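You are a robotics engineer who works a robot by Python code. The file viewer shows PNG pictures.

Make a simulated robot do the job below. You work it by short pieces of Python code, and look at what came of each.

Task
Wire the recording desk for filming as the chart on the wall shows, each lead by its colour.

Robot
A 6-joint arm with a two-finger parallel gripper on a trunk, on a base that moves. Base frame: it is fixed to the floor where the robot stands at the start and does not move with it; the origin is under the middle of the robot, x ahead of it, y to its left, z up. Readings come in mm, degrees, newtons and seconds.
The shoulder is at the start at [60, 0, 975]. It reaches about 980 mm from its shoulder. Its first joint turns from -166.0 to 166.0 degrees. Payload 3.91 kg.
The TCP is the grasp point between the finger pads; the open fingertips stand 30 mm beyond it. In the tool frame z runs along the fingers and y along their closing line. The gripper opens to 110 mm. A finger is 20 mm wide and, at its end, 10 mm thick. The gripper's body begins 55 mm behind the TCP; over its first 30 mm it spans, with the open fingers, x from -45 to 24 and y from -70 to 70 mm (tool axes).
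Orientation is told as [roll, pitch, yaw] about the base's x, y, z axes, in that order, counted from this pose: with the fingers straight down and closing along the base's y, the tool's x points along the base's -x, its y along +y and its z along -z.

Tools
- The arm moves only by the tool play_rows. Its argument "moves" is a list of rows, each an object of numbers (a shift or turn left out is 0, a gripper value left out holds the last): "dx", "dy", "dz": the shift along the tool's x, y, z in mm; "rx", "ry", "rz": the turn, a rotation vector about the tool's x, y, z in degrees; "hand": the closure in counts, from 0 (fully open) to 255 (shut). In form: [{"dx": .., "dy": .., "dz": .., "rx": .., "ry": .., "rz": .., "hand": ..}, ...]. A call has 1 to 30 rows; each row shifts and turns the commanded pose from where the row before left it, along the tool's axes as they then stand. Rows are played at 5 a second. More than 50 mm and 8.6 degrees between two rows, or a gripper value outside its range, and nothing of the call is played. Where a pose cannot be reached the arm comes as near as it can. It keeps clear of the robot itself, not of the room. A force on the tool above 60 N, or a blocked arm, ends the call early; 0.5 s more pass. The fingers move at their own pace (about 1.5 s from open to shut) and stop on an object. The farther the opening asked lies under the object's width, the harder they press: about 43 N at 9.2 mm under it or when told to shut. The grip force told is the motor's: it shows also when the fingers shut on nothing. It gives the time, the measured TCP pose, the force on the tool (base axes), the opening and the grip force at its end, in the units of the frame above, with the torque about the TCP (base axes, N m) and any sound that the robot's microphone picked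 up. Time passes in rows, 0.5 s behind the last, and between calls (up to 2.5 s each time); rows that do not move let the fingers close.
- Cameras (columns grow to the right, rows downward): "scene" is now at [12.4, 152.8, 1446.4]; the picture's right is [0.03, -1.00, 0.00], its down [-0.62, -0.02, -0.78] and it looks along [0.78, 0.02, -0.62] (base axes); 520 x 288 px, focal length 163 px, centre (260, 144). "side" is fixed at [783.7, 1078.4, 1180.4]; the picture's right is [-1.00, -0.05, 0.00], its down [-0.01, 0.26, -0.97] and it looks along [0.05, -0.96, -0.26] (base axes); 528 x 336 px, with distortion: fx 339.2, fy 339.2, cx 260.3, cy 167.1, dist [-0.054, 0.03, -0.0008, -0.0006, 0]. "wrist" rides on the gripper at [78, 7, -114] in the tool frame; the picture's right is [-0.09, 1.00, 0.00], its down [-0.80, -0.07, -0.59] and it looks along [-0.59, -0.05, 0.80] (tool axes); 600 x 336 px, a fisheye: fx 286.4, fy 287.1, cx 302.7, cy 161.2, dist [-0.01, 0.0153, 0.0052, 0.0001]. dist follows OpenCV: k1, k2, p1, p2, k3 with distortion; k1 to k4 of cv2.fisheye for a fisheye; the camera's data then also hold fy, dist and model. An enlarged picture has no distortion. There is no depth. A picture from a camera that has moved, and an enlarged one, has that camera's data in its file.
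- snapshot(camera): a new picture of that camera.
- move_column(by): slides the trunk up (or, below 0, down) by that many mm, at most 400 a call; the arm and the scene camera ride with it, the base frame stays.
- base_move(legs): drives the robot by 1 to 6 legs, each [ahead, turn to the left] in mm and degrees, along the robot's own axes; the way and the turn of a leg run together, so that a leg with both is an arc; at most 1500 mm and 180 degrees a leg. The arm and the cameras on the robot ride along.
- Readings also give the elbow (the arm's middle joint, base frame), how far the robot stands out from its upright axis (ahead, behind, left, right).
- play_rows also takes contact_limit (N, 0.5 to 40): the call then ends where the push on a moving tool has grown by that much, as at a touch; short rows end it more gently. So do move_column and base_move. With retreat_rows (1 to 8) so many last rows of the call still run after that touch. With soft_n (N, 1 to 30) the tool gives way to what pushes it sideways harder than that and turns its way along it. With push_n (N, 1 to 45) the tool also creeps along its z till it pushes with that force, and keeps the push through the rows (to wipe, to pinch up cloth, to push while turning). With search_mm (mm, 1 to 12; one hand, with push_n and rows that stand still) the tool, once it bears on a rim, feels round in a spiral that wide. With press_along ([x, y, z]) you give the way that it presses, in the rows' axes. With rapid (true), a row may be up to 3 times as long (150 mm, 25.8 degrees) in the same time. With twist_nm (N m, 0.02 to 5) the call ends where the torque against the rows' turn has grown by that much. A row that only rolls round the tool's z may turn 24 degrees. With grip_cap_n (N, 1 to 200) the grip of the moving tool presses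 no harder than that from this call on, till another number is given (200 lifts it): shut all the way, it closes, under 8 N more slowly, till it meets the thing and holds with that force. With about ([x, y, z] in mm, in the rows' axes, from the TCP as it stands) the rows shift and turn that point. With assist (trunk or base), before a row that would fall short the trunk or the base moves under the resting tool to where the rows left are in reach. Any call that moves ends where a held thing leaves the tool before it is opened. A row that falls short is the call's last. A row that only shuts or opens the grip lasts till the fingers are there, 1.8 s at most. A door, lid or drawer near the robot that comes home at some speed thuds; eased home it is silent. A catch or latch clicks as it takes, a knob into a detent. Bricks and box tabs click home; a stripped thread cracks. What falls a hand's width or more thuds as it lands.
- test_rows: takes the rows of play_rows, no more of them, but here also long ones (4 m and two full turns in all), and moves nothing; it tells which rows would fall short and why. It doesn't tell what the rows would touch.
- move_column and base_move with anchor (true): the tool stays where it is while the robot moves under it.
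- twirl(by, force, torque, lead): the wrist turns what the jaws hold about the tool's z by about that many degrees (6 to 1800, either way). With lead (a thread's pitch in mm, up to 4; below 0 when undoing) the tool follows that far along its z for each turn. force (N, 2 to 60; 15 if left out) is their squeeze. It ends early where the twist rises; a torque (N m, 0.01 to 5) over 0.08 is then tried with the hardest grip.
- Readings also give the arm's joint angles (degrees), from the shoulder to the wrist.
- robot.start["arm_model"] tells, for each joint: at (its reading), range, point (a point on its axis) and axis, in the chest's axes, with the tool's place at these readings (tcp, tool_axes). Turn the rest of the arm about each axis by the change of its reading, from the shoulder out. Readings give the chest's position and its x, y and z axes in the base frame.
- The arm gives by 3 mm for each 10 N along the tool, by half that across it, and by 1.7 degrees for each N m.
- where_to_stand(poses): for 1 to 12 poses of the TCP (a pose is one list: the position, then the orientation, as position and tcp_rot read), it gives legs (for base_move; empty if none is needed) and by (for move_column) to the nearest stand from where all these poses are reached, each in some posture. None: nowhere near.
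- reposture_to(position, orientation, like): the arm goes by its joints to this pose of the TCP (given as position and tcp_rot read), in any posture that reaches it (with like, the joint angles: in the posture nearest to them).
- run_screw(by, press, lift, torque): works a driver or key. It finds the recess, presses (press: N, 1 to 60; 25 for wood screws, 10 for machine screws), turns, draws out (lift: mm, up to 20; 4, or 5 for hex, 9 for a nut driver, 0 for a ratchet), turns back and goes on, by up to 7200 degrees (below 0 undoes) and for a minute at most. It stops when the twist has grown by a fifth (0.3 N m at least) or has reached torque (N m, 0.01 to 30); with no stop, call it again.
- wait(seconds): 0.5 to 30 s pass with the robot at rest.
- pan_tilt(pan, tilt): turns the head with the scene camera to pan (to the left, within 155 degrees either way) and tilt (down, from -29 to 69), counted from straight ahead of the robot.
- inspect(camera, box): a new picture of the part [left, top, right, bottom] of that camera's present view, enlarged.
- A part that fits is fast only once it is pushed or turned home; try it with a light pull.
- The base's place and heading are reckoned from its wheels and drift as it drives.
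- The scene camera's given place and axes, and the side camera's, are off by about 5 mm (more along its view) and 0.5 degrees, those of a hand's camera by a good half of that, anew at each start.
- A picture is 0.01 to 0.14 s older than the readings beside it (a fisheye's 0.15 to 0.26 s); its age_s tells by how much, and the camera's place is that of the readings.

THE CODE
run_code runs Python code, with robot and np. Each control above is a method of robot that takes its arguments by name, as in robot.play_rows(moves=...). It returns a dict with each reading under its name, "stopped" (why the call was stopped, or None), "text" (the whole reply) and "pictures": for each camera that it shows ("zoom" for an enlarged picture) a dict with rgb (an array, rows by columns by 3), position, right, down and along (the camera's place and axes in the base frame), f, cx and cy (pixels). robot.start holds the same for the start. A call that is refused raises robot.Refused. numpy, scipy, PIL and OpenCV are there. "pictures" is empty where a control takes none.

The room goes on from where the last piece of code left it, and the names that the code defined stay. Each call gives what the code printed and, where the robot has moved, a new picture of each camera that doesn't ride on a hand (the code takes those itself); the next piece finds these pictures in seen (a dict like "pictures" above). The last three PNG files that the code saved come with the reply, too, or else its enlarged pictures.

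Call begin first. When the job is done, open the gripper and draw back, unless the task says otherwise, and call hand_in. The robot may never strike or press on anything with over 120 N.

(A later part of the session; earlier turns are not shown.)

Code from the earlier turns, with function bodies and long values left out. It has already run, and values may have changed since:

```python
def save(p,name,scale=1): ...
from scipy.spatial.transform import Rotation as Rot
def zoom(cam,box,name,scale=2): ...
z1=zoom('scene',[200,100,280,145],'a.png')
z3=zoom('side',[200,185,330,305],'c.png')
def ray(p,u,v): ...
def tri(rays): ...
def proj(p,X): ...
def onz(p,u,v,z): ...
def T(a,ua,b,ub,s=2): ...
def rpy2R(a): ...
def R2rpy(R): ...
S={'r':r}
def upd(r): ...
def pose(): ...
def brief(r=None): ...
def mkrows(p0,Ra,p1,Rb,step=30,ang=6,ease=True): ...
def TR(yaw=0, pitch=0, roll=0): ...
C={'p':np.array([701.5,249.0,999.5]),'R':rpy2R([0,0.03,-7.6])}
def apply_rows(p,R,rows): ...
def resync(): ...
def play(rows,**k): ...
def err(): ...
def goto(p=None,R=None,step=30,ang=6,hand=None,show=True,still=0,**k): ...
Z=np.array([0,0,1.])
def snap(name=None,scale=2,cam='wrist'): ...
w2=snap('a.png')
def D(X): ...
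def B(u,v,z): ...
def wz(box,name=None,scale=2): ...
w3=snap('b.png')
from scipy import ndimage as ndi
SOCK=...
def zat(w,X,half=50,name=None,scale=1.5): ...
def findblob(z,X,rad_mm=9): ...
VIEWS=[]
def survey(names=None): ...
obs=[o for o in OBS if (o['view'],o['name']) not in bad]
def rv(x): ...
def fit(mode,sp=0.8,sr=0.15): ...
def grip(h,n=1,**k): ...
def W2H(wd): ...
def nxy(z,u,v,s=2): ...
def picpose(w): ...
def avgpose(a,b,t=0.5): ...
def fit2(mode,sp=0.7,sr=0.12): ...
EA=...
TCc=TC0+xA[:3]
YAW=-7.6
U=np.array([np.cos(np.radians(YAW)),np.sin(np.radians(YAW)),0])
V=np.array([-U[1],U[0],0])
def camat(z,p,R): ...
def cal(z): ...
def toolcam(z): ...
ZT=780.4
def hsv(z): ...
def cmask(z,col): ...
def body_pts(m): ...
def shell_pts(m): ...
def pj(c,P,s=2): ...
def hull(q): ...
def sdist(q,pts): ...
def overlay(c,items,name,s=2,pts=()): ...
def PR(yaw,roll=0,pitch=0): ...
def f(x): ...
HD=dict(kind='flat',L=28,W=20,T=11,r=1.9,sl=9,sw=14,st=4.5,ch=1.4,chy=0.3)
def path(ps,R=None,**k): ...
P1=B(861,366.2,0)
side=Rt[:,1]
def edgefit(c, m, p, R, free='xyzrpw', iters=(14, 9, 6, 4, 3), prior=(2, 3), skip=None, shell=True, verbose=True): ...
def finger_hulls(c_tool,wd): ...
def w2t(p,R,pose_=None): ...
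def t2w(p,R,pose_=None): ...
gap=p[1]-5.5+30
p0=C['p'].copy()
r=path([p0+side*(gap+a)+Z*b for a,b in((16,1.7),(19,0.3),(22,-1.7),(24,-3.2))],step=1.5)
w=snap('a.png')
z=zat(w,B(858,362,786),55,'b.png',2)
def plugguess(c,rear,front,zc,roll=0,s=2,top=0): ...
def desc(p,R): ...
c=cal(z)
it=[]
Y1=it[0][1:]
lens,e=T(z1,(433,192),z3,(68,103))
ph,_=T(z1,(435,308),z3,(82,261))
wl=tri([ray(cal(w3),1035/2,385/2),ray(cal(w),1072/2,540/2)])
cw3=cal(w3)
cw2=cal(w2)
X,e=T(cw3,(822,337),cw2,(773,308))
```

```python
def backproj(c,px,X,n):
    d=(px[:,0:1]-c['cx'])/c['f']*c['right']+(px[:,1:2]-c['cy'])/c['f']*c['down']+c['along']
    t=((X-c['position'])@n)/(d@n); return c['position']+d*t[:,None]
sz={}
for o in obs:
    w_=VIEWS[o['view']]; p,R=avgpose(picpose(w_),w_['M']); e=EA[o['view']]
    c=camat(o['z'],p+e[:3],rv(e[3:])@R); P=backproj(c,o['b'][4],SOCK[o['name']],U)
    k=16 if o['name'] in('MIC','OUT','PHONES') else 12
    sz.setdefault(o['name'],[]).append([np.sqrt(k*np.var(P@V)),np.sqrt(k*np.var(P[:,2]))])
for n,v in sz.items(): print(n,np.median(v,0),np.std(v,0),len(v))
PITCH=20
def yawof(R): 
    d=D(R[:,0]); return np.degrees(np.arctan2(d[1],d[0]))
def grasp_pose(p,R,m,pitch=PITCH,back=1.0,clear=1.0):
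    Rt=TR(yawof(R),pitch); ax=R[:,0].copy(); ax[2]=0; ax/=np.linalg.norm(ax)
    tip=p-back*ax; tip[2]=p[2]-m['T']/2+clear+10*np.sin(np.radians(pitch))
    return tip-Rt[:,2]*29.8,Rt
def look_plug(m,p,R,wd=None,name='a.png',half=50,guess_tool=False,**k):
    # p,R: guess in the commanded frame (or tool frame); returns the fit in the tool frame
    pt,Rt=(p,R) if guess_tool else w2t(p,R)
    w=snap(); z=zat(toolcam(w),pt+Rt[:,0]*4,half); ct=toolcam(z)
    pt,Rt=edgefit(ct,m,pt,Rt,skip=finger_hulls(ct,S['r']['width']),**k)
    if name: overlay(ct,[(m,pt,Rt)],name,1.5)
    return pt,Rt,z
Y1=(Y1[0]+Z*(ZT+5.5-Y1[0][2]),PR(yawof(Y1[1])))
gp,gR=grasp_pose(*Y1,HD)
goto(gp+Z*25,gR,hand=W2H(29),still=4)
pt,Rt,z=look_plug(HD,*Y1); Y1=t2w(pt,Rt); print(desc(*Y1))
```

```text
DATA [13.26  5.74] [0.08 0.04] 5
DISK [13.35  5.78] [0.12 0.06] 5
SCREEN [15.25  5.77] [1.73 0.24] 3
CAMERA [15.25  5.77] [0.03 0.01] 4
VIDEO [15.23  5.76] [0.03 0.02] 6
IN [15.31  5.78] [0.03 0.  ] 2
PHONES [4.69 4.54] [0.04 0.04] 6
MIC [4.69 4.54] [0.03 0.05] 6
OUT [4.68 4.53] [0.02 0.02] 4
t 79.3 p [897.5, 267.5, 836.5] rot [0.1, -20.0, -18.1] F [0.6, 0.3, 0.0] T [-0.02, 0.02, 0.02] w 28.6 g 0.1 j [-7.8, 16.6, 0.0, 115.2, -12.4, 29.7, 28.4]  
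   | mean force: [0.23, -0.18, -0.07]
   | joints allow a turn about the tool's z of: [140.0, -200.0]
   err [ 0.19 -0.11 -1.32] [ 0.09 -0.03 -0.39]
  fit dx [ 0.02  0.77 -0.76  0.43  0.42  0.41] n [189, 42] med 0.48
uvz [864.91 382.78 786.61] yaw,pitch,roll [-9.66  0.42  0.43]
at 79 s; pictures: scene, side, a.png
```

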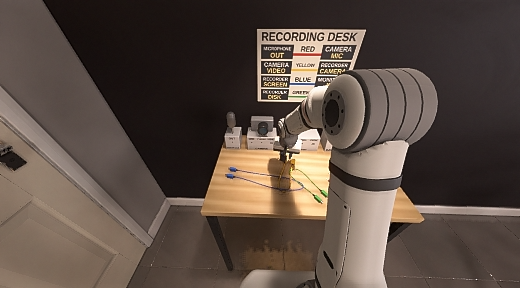

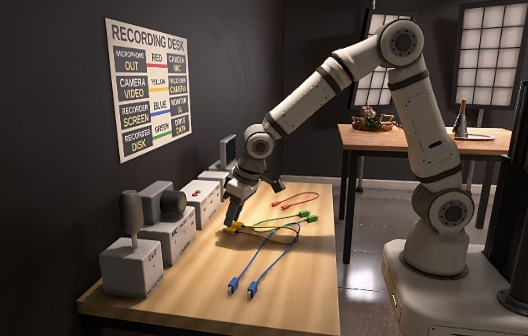

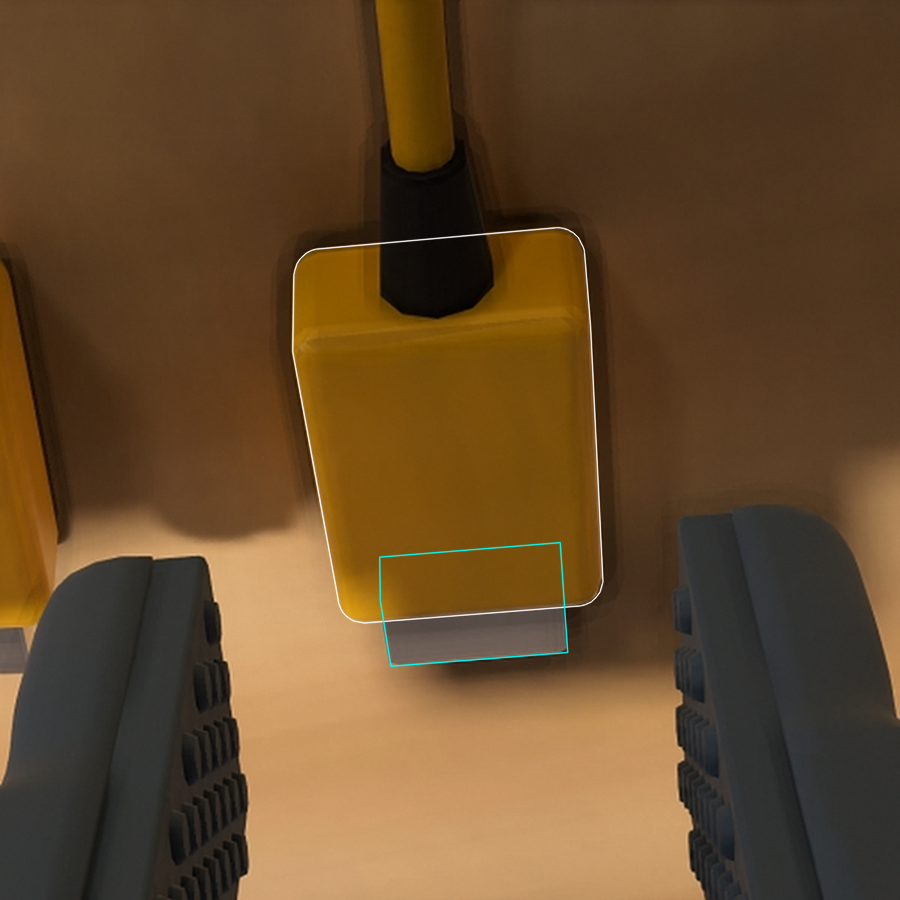

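```python
gp,gR=grasp_pose(Y1[0]-Z*0.4,Y1[1],HD)
goto(gp+Z*8,gR,step=8,show=False)
r=goto(gp,gR,step=2,contact_limit=5,still=1)
r=grip(255,2); brief(r)
pt,Rt,z=look_plug(HD,*Y1,name='a.png'); print(pt,desc(*t2w(pt,Rt)))
goto(C['p']+Z*20,step=5,still=3)
pt,Rt,z=look_plug(HD,pt,Rt,guess_tool=True,name='b.png'); print(pt,desc(*t2w(pt,Rt)))
```

```text
t 81.6 p [897.2, 267.8, 812.3] rot [0.2, -20.0, -17.7] F [0.7, -0.2, 0.2] T [0.0, -0.03, 0.01] w 28.6 g 0.0 j [-7.9, 18.6, 0.0, 116.8, -13.7, 26.1, 29.5]  
   | joints allow a turn about the tool's z of: [140.0, -200.0]
   err [-0.05 -0.55 -0.83] [ 0.18 -0.06 -0.38]
t 82.8 p [897.3, 267.8, 812.1] rot [0.2, -20.0, -17.7] F [-0.1, -0.9, 0.2] T [-0.01, 0.03, -0.03] w 18.7 g 42.8 j [-7.9, 18.7, 0.0, 116.8, -13.7, 26.0, 29.5]  
   | mean force: [0.2, -0.19, 0.15]
   | joints allow a turn about the tool's z of: [140.0, -200.0]
  fit dx [-1.05  0.01  0.41 -0.03  0.37  0.07] n [78, 42] med 0.07
[-2.49  0.01 29.16] uvz [866.02 382.6  786.58] yaw,pitch,roll [-9.58  0.79  0.4 ]
t 84.3 p [894.8, 268.0, 832.2] rot [0.2, -20.0, -17.7] F [-0.1, -0.7, 0.5] T [-0.04, 0.0, 0.01] w 18.7 g 43.1 j [-7.9, 16.7, 0.0, 115.8, -12.4, 29.0, 28.0]  
   | mean force: [-0.18, 0.27, -0.06]
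   | joints allow a turn about the tool's z of: [140.0, -200.0]
   err [-2.45 -0.35 -0.93] [ 0.18 -0.06 -0.38]
  fit dx [ 0.1   0.02 -0.07 -0.05  0.06 -0.17] n [79, 42] med 0.06
[-2.4   0.03 29.09] uvz [865.91 382.64 806.61] yaw,pitch,roll [-9.75  0.85  0.34]
at 84 s; pictures: scene, side, a.png, b.png
```

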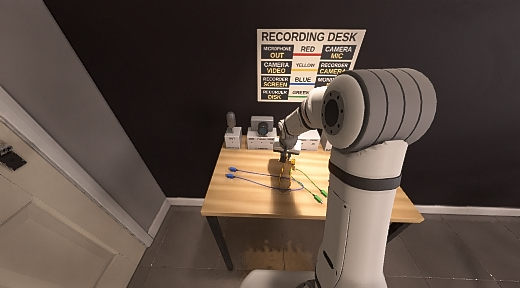

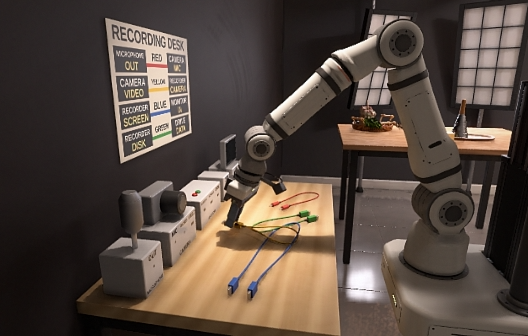

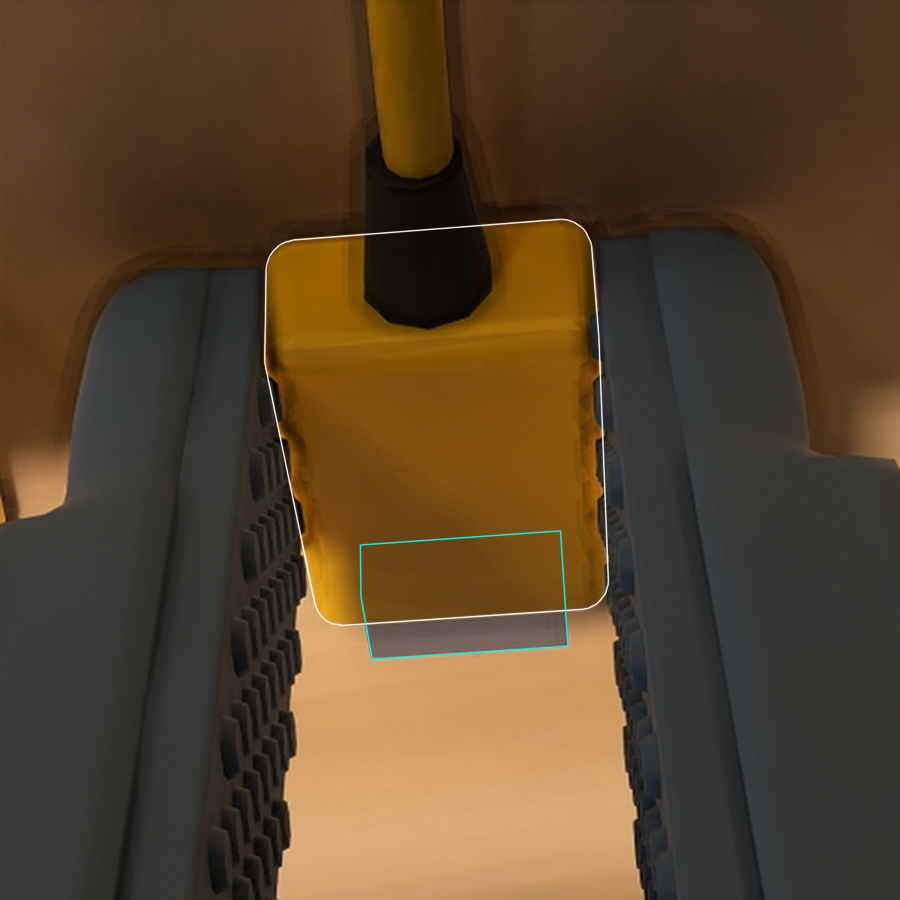

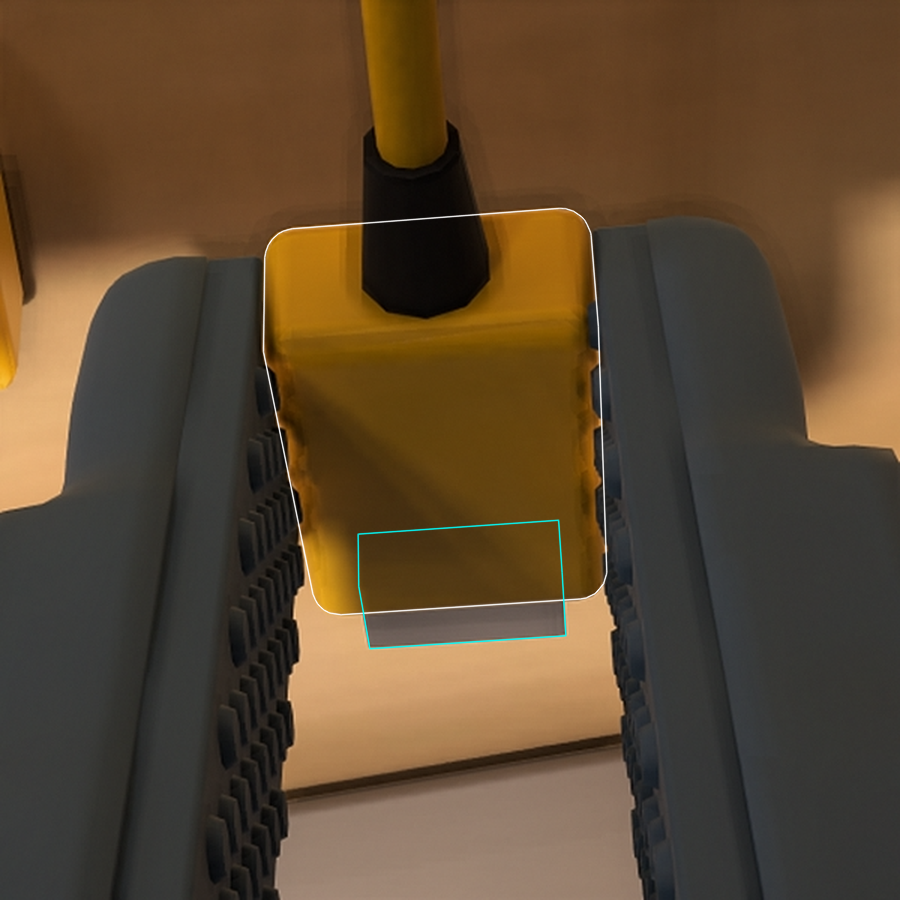

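```python
SLOT={'IN':(15.25,5.75),'SCREEN':(15.25,5.75),'CAMERA':(15.25,5.75),'VIDEO':(15.25,5.75),'DISK':(13.27,5.75),'DATA':(13.27,5.75),'MIC':(4.68,4.55),'OUT':(4.68,4.55),'PHONES':(4.68,4.55)}
def tip_t(m,pt,Rt): return pt+Rt[:,0]*(m['L']/2+m['sl'])
def align_R(Rt):
    Rw=PR(0)
    return Rw@Rt.T
def slot_in_tool(z,name,Xt,Rtool,depth=True):
    ct=toolcam(z); b=findblob(ct,Xt,6)
    if b is None: return None
    n=Rtool.T@U; vv=Rtool.T@V; zz=Rtool.T@Z; k=16 if SLOT[name][0]<6 else 12
    # subpixel coverage-weighted moments
    g=z['rgb'].astype(float).mean(2); m=np.zeros(g.shape,bool); px=(b[4]-0.5).astype(int); m[px[:,1],px[:,0]]=1
    m=ndi.binary_fill_holes(m); inner=ndi.binary_erosion(m,iterations=2); outer=ndi.binary_dilation(m,iterations=2); ring=ndi.binary_dilation(m,iterations=4)&~outer
    lo=np.median(g[inner&~ndi.binary_erosion(inner,iterations=3)]); hi=np.median(g[ring]); cov=np.clip((hi-g)/(hi-lo),0,1); cov[inner]=1; cov[~outer]=0
    ys,xs=np.nonzero(cov>0); wt=cov[ys,xs]; P=backproj(ct,np.c_[xs+0.5,ys+0.5],Xt,n); wt=wt*((P-ct['position'])@ct['along'])**3
    mu=np.average(P,0,wt); sw=np.sqrt(k*np.average(((P-mu)@vv)**2,weights=wt)); sh=np.sqrt(k*np.average(((P-mu)@zz)**2,weights=wt))
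    return mu,sw,sh
sz={}
for o in obs:
    w_=VIEWS[o['view']]; p,R=avgpose(picpose(w_),w_['M']); e=EA[o['view']]; p=p+e[:3]; R=rv(e[3:])@R
    q=slot_in_tool(o['z'],o['name'],R.T@(SOCK[o['name']]-p),R)
    if q: sz.setdefault(o['name'],[]).append(q[1:])
for n,v in sz.items(): print(n,np.round(np.median(v,0),3).tolist(),np.round(np.std(v,0),3).tolist())
G=dict(m=HD,p=pt,R=Rt)
def pre(name,gap,**k):
    Rw=align_R(G['R']); return goto(SOCK[name]-U*gap-Rw@tip_t(G['m'],G['p'],G['R']),Rw,**k)
pre('VIDEO',35,step=12,ang=3,show=False); pre('VIDEO',10,step=6,still=4)
pt,Rt,z=look_plug(HD,G['p'],G['R'],guess_tool=True,name='a.png'); print(pt)
```

```text
DATA [13.198, 5.669] [0.075, 0.036]
DISK [13.296, 5.7] [0.123, 0.061]
SCREEN [15.194, 5.686] [0.001, 0.009]
CAMERA [15.18, 5.683] [0.018, 0.006]
VIDEO [15.144, 5.675] [0.029, 0.009]
IN [15.214, 5.688] [0.028, 0.006]
PHONES [4.642, 4.464] [0.007, 0.006]
MIC [4.635, 4.461] [0.006, 0.004]
OUT [4.623, 4.455] [0.008, 0.006]
t 88.0 p [945.2, 324.1, 856.8] rot [-0.2, -20.9, -7.6] F [-1.0, -0.5, 0.4] T [-0.02, -0.02, 0.0] w 18.7 g 43.3 j [-13.2, 20.5, 0.0, 105.7, -9.1, 33.7, 20.1]  
   | mean force: [-0.09, 0.12, 0.21]
   | joints allow a turn about the tool's z of: [150.0, -190.0]
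   err [-1.31 -0.58 -0.25] [ 0.15 -0.07 -0.16]
  fit dx [-0.09 -0.02  0.14 -0.35 -0.04  0.17] n [79, 17] med 0.35
[-2.49  0.   29.23]
at 88 s; pictures: scene, side, a.png
```

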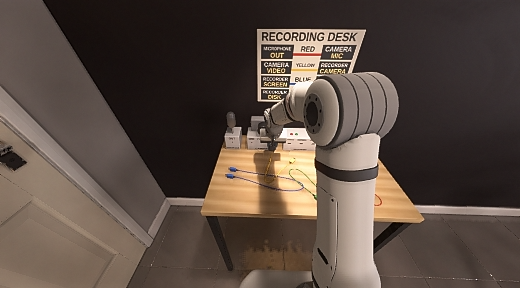

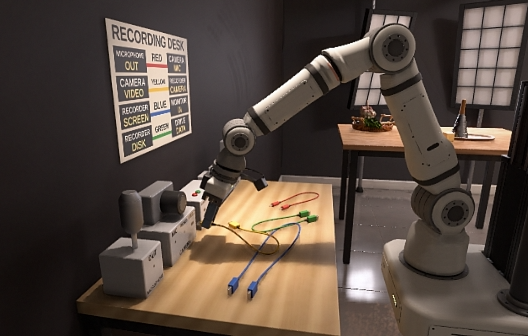

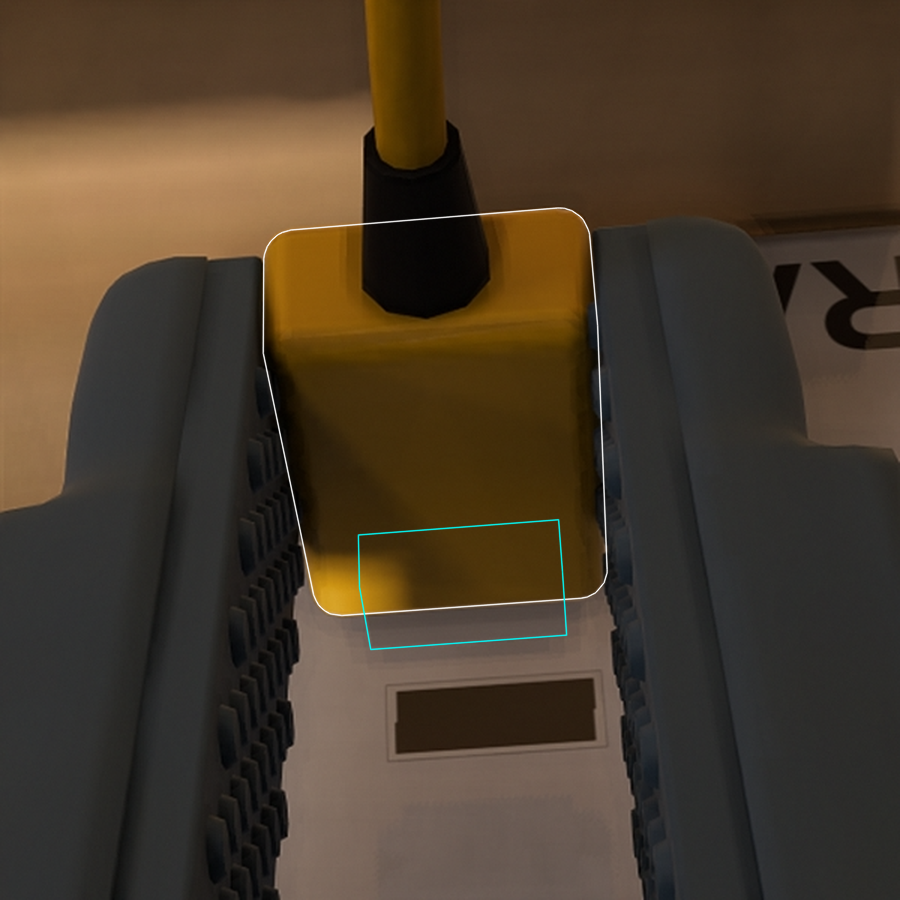

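```python
SW={'IN':15.18,'SCREEN':15.18,'CAMERA':15.18,'VIDEO':15.18,'DISK':13.2,'DATA':13.2,'MIC':4.635,'OUT':4.635}
def measure(name,z=None,fn=None):
    if z is None:
        w=snap(); z=zat(toolcam(w),G['p']+G['R'][:,0]*12,50)
    p,R=avgpose(avgpose(picpose(z),z['M']),z['C'],0.4)
    Xt=R.T@(SOCK[name]-p); q=slot_in_tool(z,name,Xt,R)
    if q is None: print('no slot'); return None
    mu,sw,sh=q; mu2=TCc+(mu-TCc)*SW[name]/sw
    t=tip_t(G['m'],G['p'],G['R'])
    a,b=D(R@(mu-t)),D(R@(mu2-t))
    print(name,'slot minus tip (u,v,z): by pose',a,' by size',b,'size',round(sw,2),round(sh,2))
    if fn: overlay(toolcam(z),[(G['m'],G['p'],G['R'])],fn,1.5,pts=[mu2])
    return a,b
a,b=measure('VIDEO',z)
def sidez(X,half=30,name='b.png'):
    u,v=proj(robot.start['pictures']['side'],X+np.array([0,5,3])); return zoom('side',[u-half*1.5,v-half,u+half*1.5,v+half],name)
zs=sidez(SOCK['VIDEO']-U*20)
```

```text
VIDEO slot minus tip (u,v,z): by pose [10.83  1.35  0.72]  by size [12.04  1.31 -0.06] size 15.06 5.66
at 88 s; pictures: b.png
```

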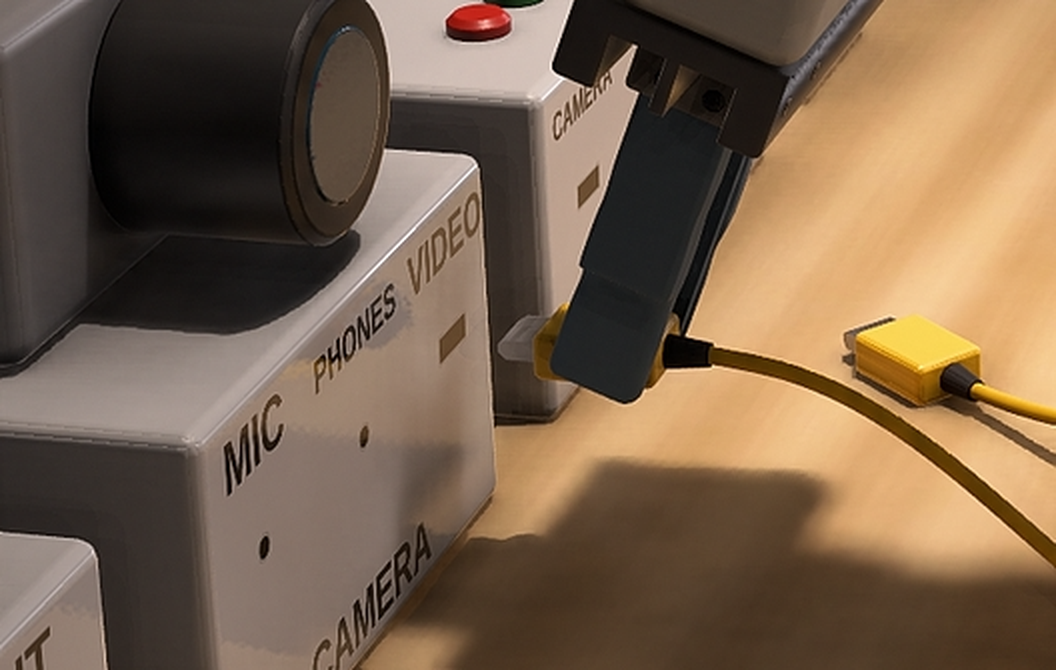

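```python
def shift(u=0,v=0,z=0,**k): return goto(C['p']+B(u,v,z),**k)
shift(6,1.3,0.15,step=3,still=4,show=False)
a,b=measure('VIDEO',fn='a.png')
```

```text
VIDEO slot minus tip (u,v,z): by pose [ 3.93 -0.45  0.96]  by size [ 5.47 -0.52 -0.08] size 15.03 4.91
at 90 s; pictures: scene, side, a.png
```

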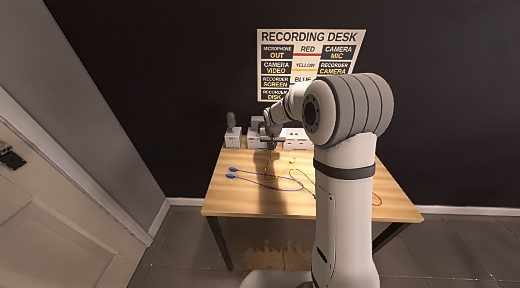

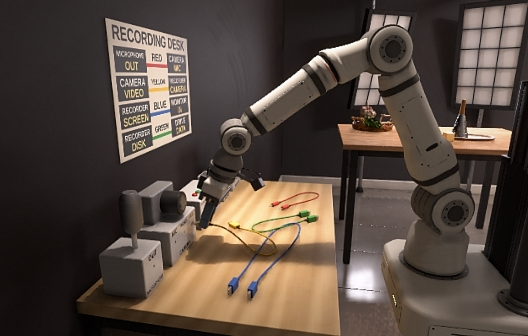

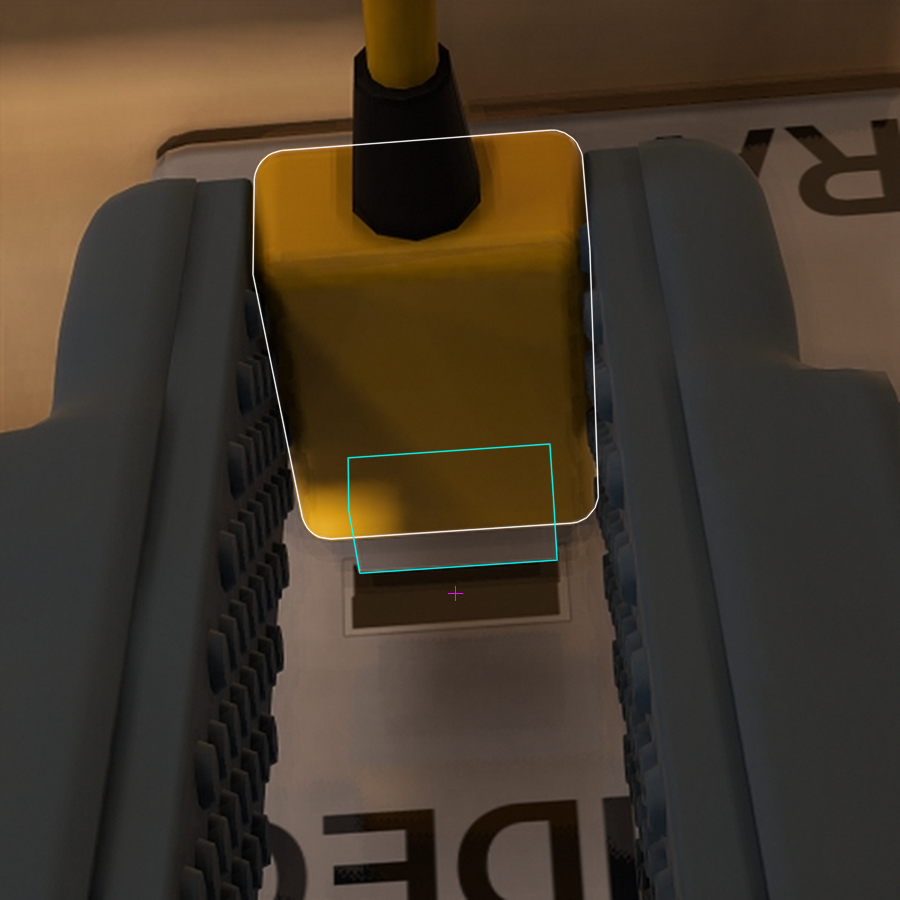

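```python
shift(0,-0.4,-0.3,show=False)
u0=D(C['p'])[0]
r=shift(13,step=1.0,contact_limit=4); print('travel',D(C['p'])[0]-u0)
r=upd(robot.wait(seconds=0.6)); brief(r)
pt,Rt,z=look_plug(HD,G['p'],G['R'],guess_tool=True,name='a.png',shell=False)
zs=sidez(SOCK['VIDEO']-U*20)
```

```text
t 92.8 p [959.7, 323.1, 855.2] rot [-0.2, -20.9, -7.6] F [-0.8, 0.7, 0.2] T [-0.04, -0.01, 0.0] w 18.7 g 42.9 j [-12.9, 22.4, 0.0, 102.9, -8.7, 34.6, 19.5] STOP: stopped in row 11: the force on the tool changed by as much as was asked; the commanded pose now lies on the row's line, as far along as the tool got
   | joints allow a turn about the tool's z of: [150.0, -190.0]
   | stopped in row 11: the force on the tool changed by as much as was asked; the commanded pose now lies on the row's line, as far along as the tool got
   err [0. 0. 0.] [0. 0. 0.]
travel 7.280718850236553
t 93.4 p [959.7, 323.1, 855.2] rot [-0.3, -21.0, -7.5] F [0.4, 0.3, 0.6] T [0.02, -0.03, 0.01] w 18.7 g 43.0 j [-12.9, 22.4, 0.0, 102.9, -8.7, 34.6, 19.5]  
   | mean force: [-0.53, -0.02, 0.06]
  fit dx [-0.07 -0.    0.    0.2  -0.59  0.09] n [79] med 0.01
at 93 s; pictures: scene, side, a.png, b.png
```

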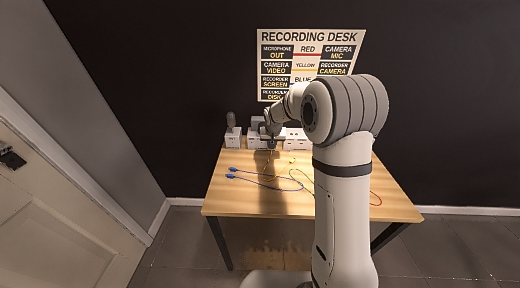

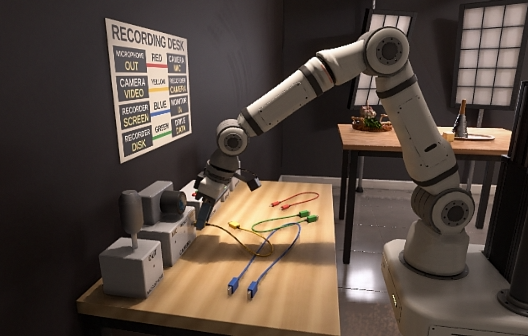

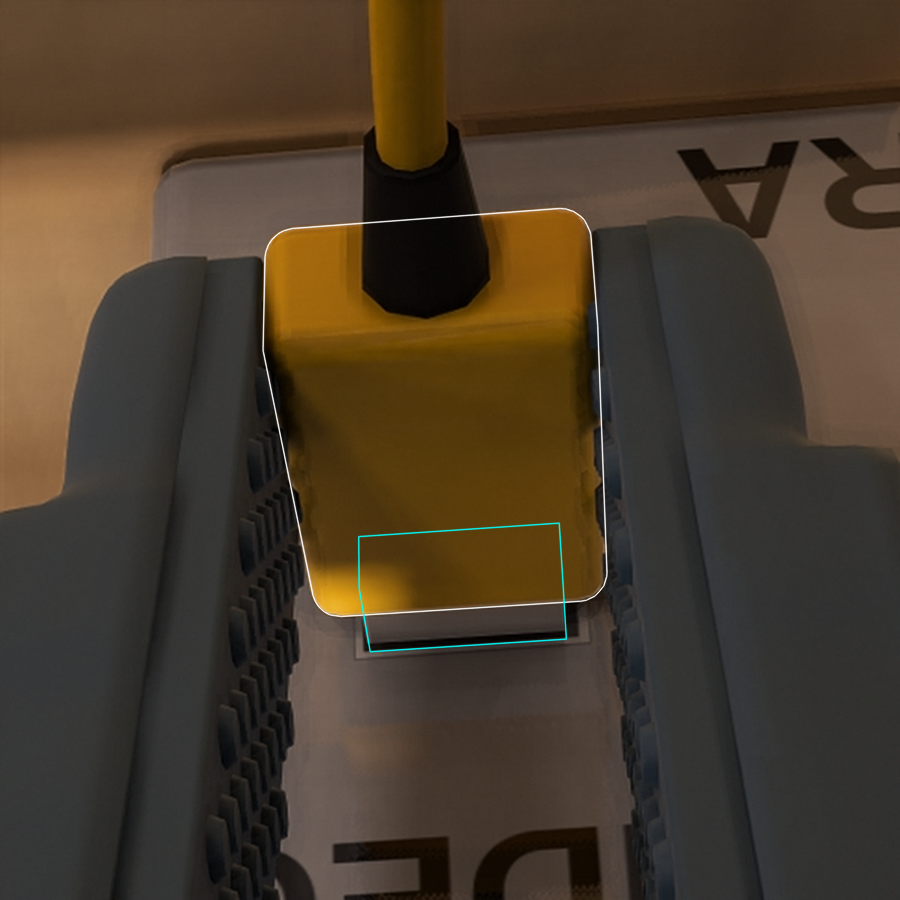

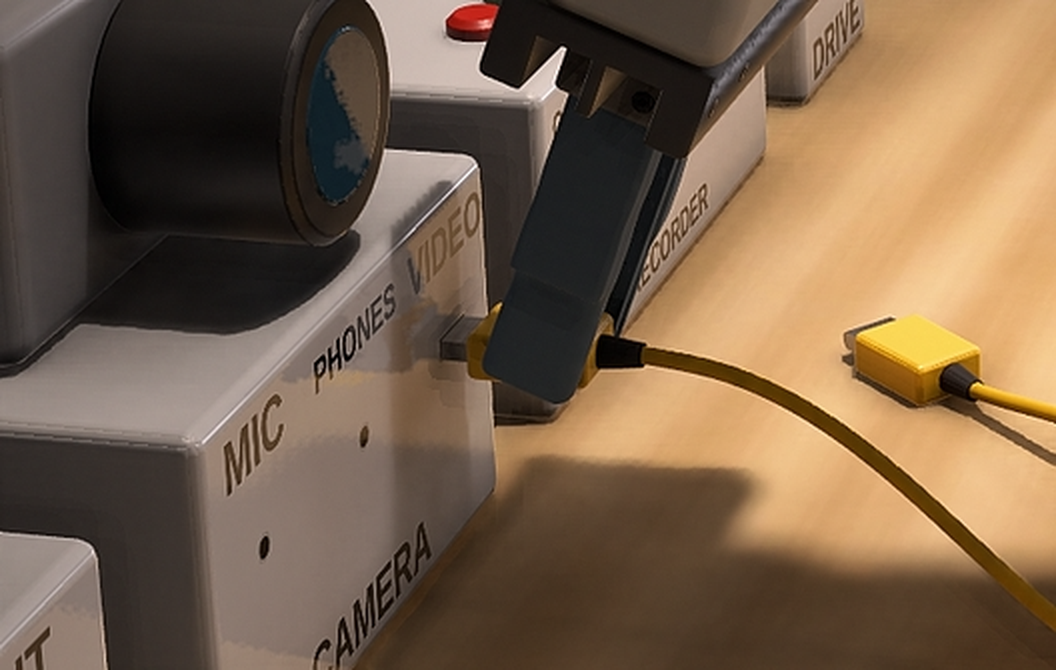

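```python
def fD(r): return D(r.get('mean force',r['wrist_force']))
def pushsteps(n,du=1.0,fmax=25):
    for i in range(n):
        r=goto(C['p']+U*du,show=False,still=3)
        F=fD(r); snd=[l for l in r['text'].split('\n') if 'sound' in l.lower() or 'click' in l.lower() or 'heard' in l.lower()]
        print(i,'cmd u %.1f'%D(C['p'])[0],'meas',D(r['position']),'F',F,'T',D(r['ft_torque']),snd,r['stopped'] or '')
        if -F[0]>fmax or r['stopped']: break
    return r
r=pushsteps(8,1.0,18)
pt,Rt,z=look_plug(HD,G['p'],G['R'],guess_tool=True,name='a.png',shell=False)
zs=sidez(SOCK['VIDEO']-U*20)
```

```text
0 cmd u 909.5 meas [908.64 447.2  855.3 ] F [-2.08 -0.12  0.59] T [-0.03  0.05 -0.05] [] 
1 cmd u 910.5 meas [908.64 447.2  855.3 ] F [-2.89 -0.07  0.62] T [0.02 0.04 0.01] [] 
2 cmd u 911.5 meas [908.83 447.23 855.4 ] F [-4.86 -0.38  1.11] T [-0.    0.09  0.01] [] 
3 cmd u 912.5 meas [911.02 446.71 855.9 ] F [-5.39  0.51  1.53] T [0.02 0.1  0.  ] [] 
4 cmd u 913.5 meas [911.35 446.55 855.8 ] F [-6.69  1.86  2.93] T [0.04 0.06 0.09] [] 
5 cmd u 914.5 meas [912.09 447.06 856.2 ] F [-8.37 -0.38  1.62] T [-0.02  0.16 -0.02] [] 
6 cmd u 915.5 meas [912.41 446.9  856.1 ] F [-9.86  1.81  3.47] T [0.02 0.13 0.04] [] 
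7 cmd u 916.5 meas [913.59 447.16 856.3 ] F [-8.74  2.02  1.42] T [0.05 0.15 0.06] [] 
  fit dx [-0.06 -0.01 -0.01  0.23 -0.59  0.13] n [79] med 0.02
at 101 s; pictures: scene, side, a.png, b.png
```

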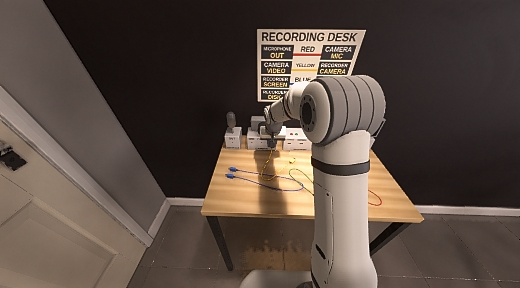

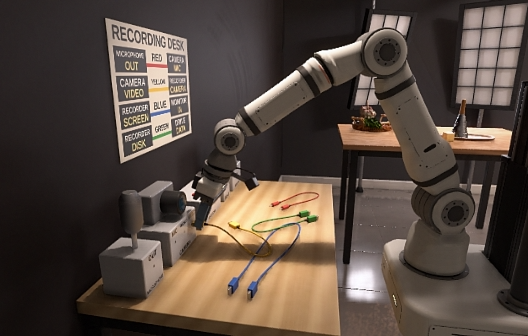

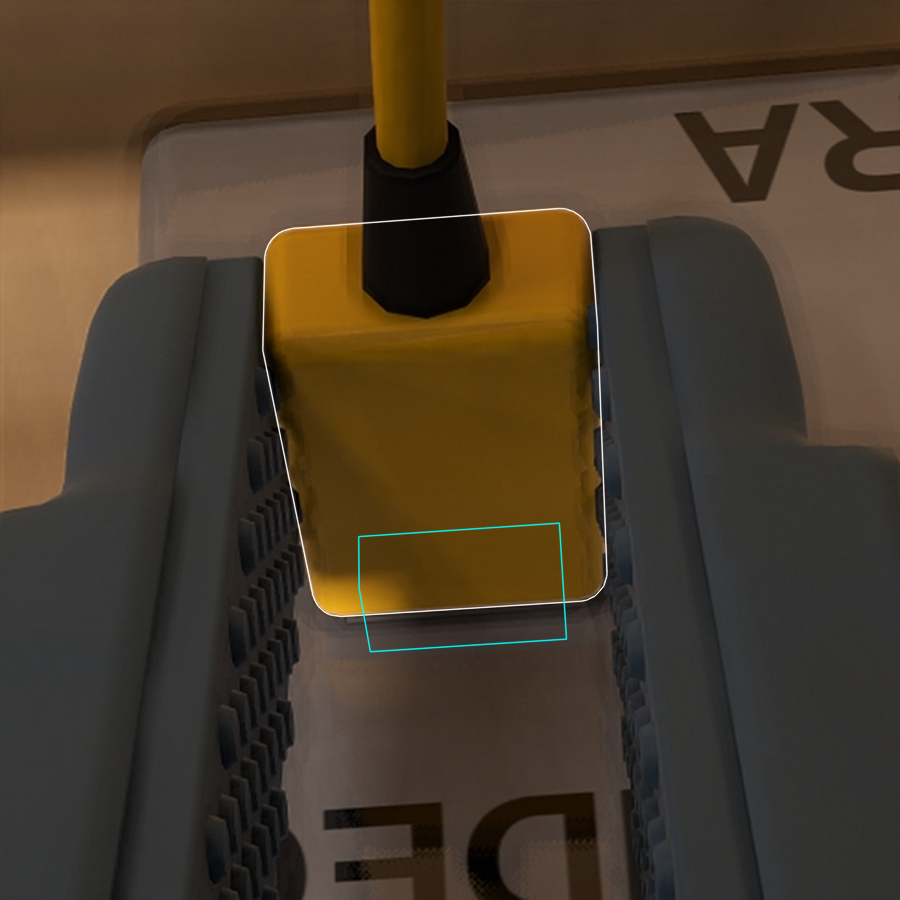

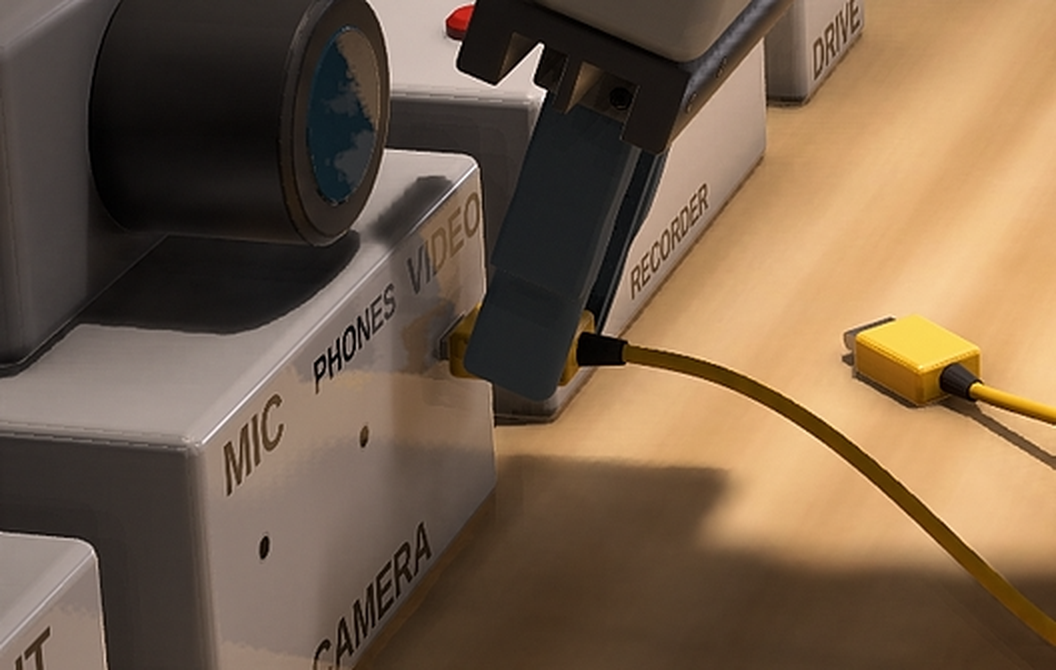

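```python
r=pushsteps(8,1.0,17)
zs=sidez(SOCK['VIDEO']-U*20)
```

```text
0 cmd u 917.5 meas [914.07 447.32 856.8 ] F [-8.4   1.98  3.53] T [0.1  0.15 0.07] ['heard: snap'] 
1 cmd u 918.5 meas [916.   448.69 856.8 ] F [-8.31  1.52  3.15] T [0.05 0.12 0.07] [] 
2 cmd u 919.5 meas [916.49 448.85 856.9 ] F [-9.43 -0.35  2.92] T [ 0.01  0.17 -0.01] [] 
3 cmd u 920.5 meas [915.41 447.1  856.9 ] F [-10.7   -0.26   3.22] T [-0.    0.16  0.  ] [] 
4 cmd u 921.5 meas [915.51 447.11 857.  ] F [-12.97  -0.75   3.71] T [-0.02  0.26  0.  ] [] 
5 cmd u 922.5 meas [915.61 447.12 857.1 ] F [-15.01  -0.32   3.55] T [0.01 0.32 0.02] [] 
6 cmd u 923.5 meas [915.61 447.12 857.2 ] F [-17.24  -0.52   3.96] T [-0.02  0.37  0.01] []
at 107 s; pictures: scene, side, b.png
```

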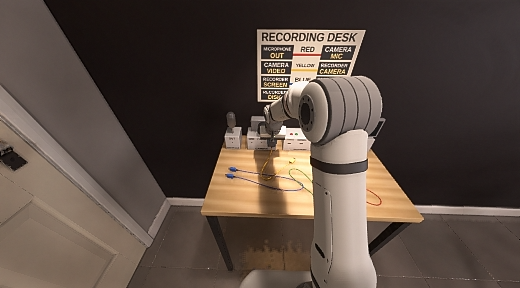

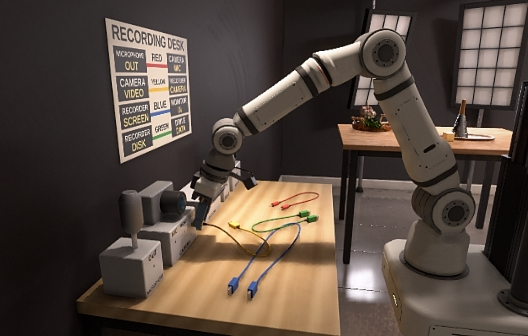

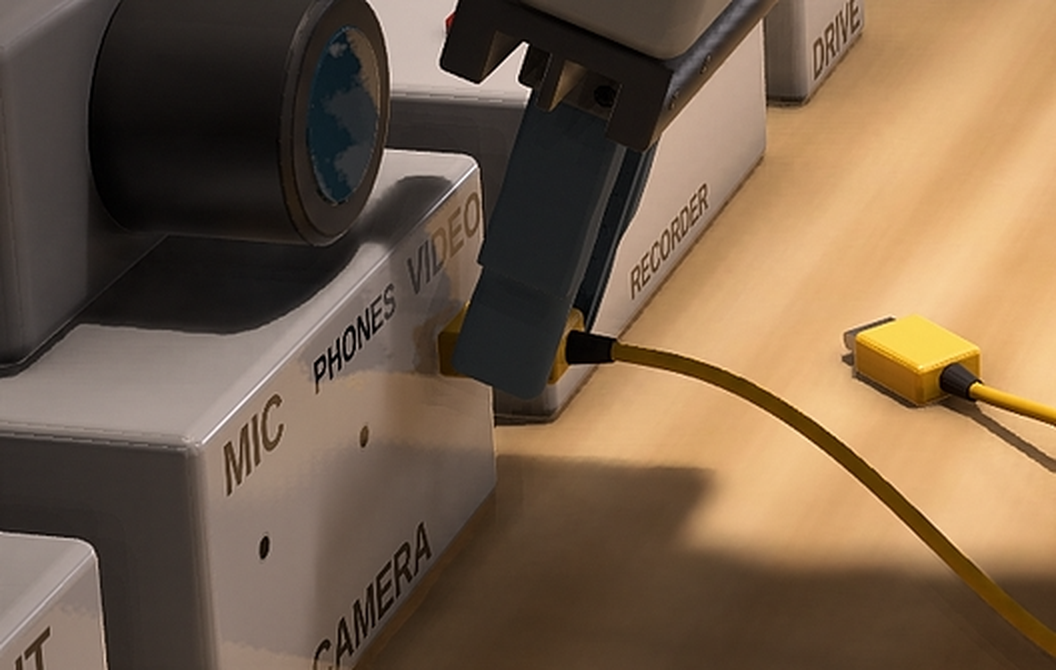

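```python
def relax(target=0.0):
    for i in range(4):
        F=fD(S['r']); du=(F[0]-target)/2.2
        if abs(F[0]-target)<0.7: break
        r=goto(C['p']+U*np.clip(du,-9,3),step=2.5,show=False,still=3); print('  relax',fD(r),D(r['position']))
def release(wd):
    r=grip(W2H(wd),2); print('open',r['width'],fD(r))
    goto(C['p']-C['R'][:,2]*25-U*3,step=8,show=False)
relax(0); relax(2.5); relax(-1)
release(30)
goto(B(850,400,880),TR(0,15),hand=W2H(70),still=3)
w=snap('a.png'); zs=zoom('side',[140,185,330,305],'b.png')
```

```text
relax [-0.39 -0.12  0.84] [915.21 447.07 856.7 ]
  relax [2.27 0.28 0.34] [915.01 447.04 856.6 ]
  relax [-0.41 -0.07  0.97] [915.11 447.06 856.7 ]
open 30.8 [-0.01 -0.1   0.38]
t 113.8 p [892.9, 285.1, 879.4] rot [0.0, -15.0, -7.6] F [0.9, 0.2, 0.0] T [-0.01, -0.01, -0.02] w 69.4 g 0.2 j [-8.1, 14.3, 0.0, 109.8, -3.2, 41.2, 10.6]  
   | mean force: [-0.5, -0.3, 0.21]
   | joints allow a turn about the tool's z of: [160.0, -180.0]
   err [-2.54  1.03 -0.6 ] [-0.  0.  0.]
at 114 s; pictures: scene, side, a.png, b.png
```

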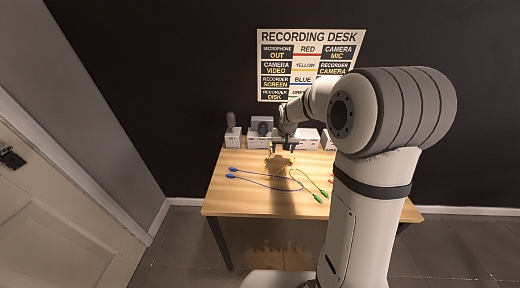

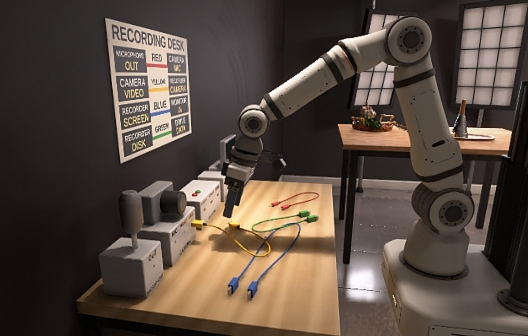

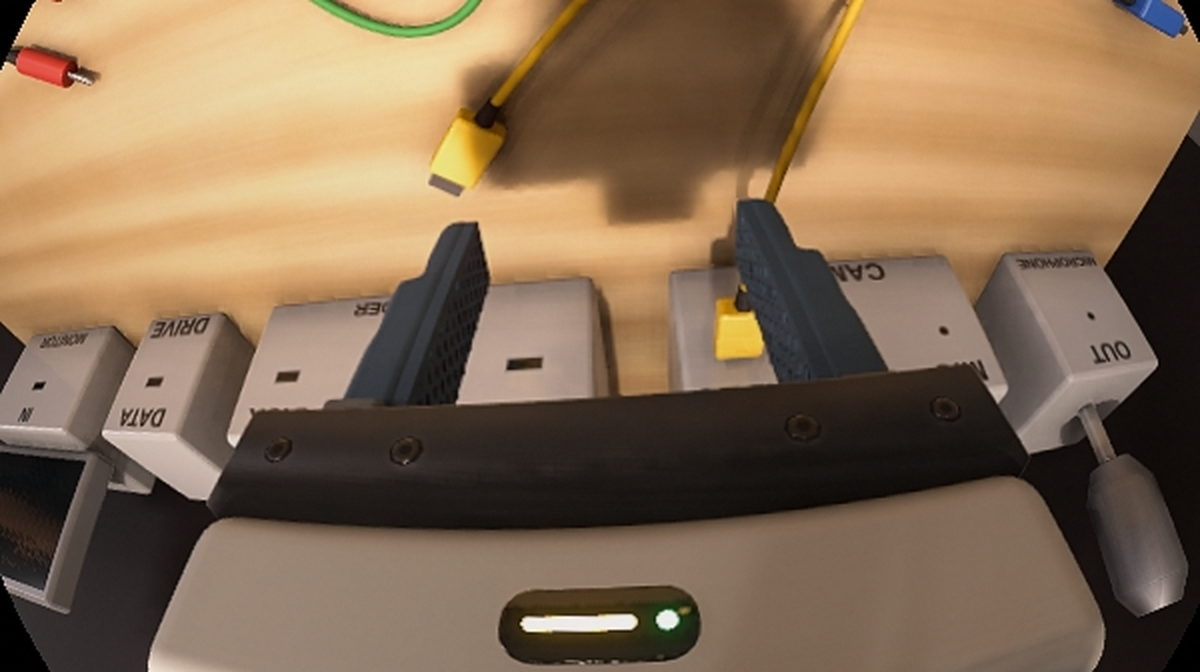

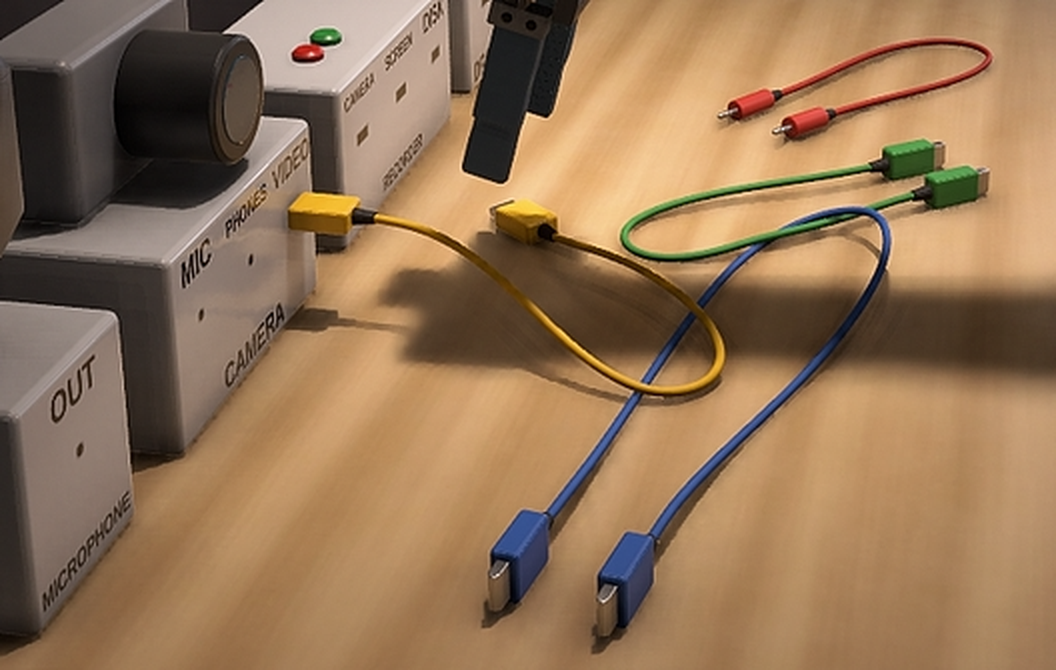

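```python
c=cal(w); p,R=plugguess(c,(482,128),(452,178),ZT+5.5,top=5.5); print(desc(p,R))
gp,gR=grasp_pose(p,R,HD)
goto(gp+Z*35,gR,hand=W2H(40),still=4)
pt,Rt,z=look_plug(HD,p,R,iters=(30,20,14,9,6,4,3),prior=(4,10)); Y2=t2w(pt,Rt); print(desc(*Y2))
zs=sidez(Y2[0],20)
```

```text
uvz [859.6  348.49 785.9 ] yaw,pitch,roll [-39.37   0.     0.  ]
t 116.1 p [890.6, 240.2, 848.8] rot [-0.3, -20.2, -46.9] F [0.2, -0.1, 0.0] T [0.01, 0.02, -0.03] w 39.8 g 0.1 j [-8.3, 17.1, 0.0, 112.2, -24.0, 39.5, 65.1]  
   | mean force: [-0.11, 0.1, 0.04]
   | joints allow a turn about the tool's z of: [100.0, -230.0]
   err [0.1  0.28 0.98] [-0.34  0.07 -0.03]
  fit dx [-2.43  1.12  1.85 -0.06  0.51  0.03] n [179, 40] med 0.39
uvz [862.56 347.51 784.99] yaw,pitch,roll [-39.34   0.51  -0.06]
at 116 s; pictures: scene, side, a.png, b.png
```

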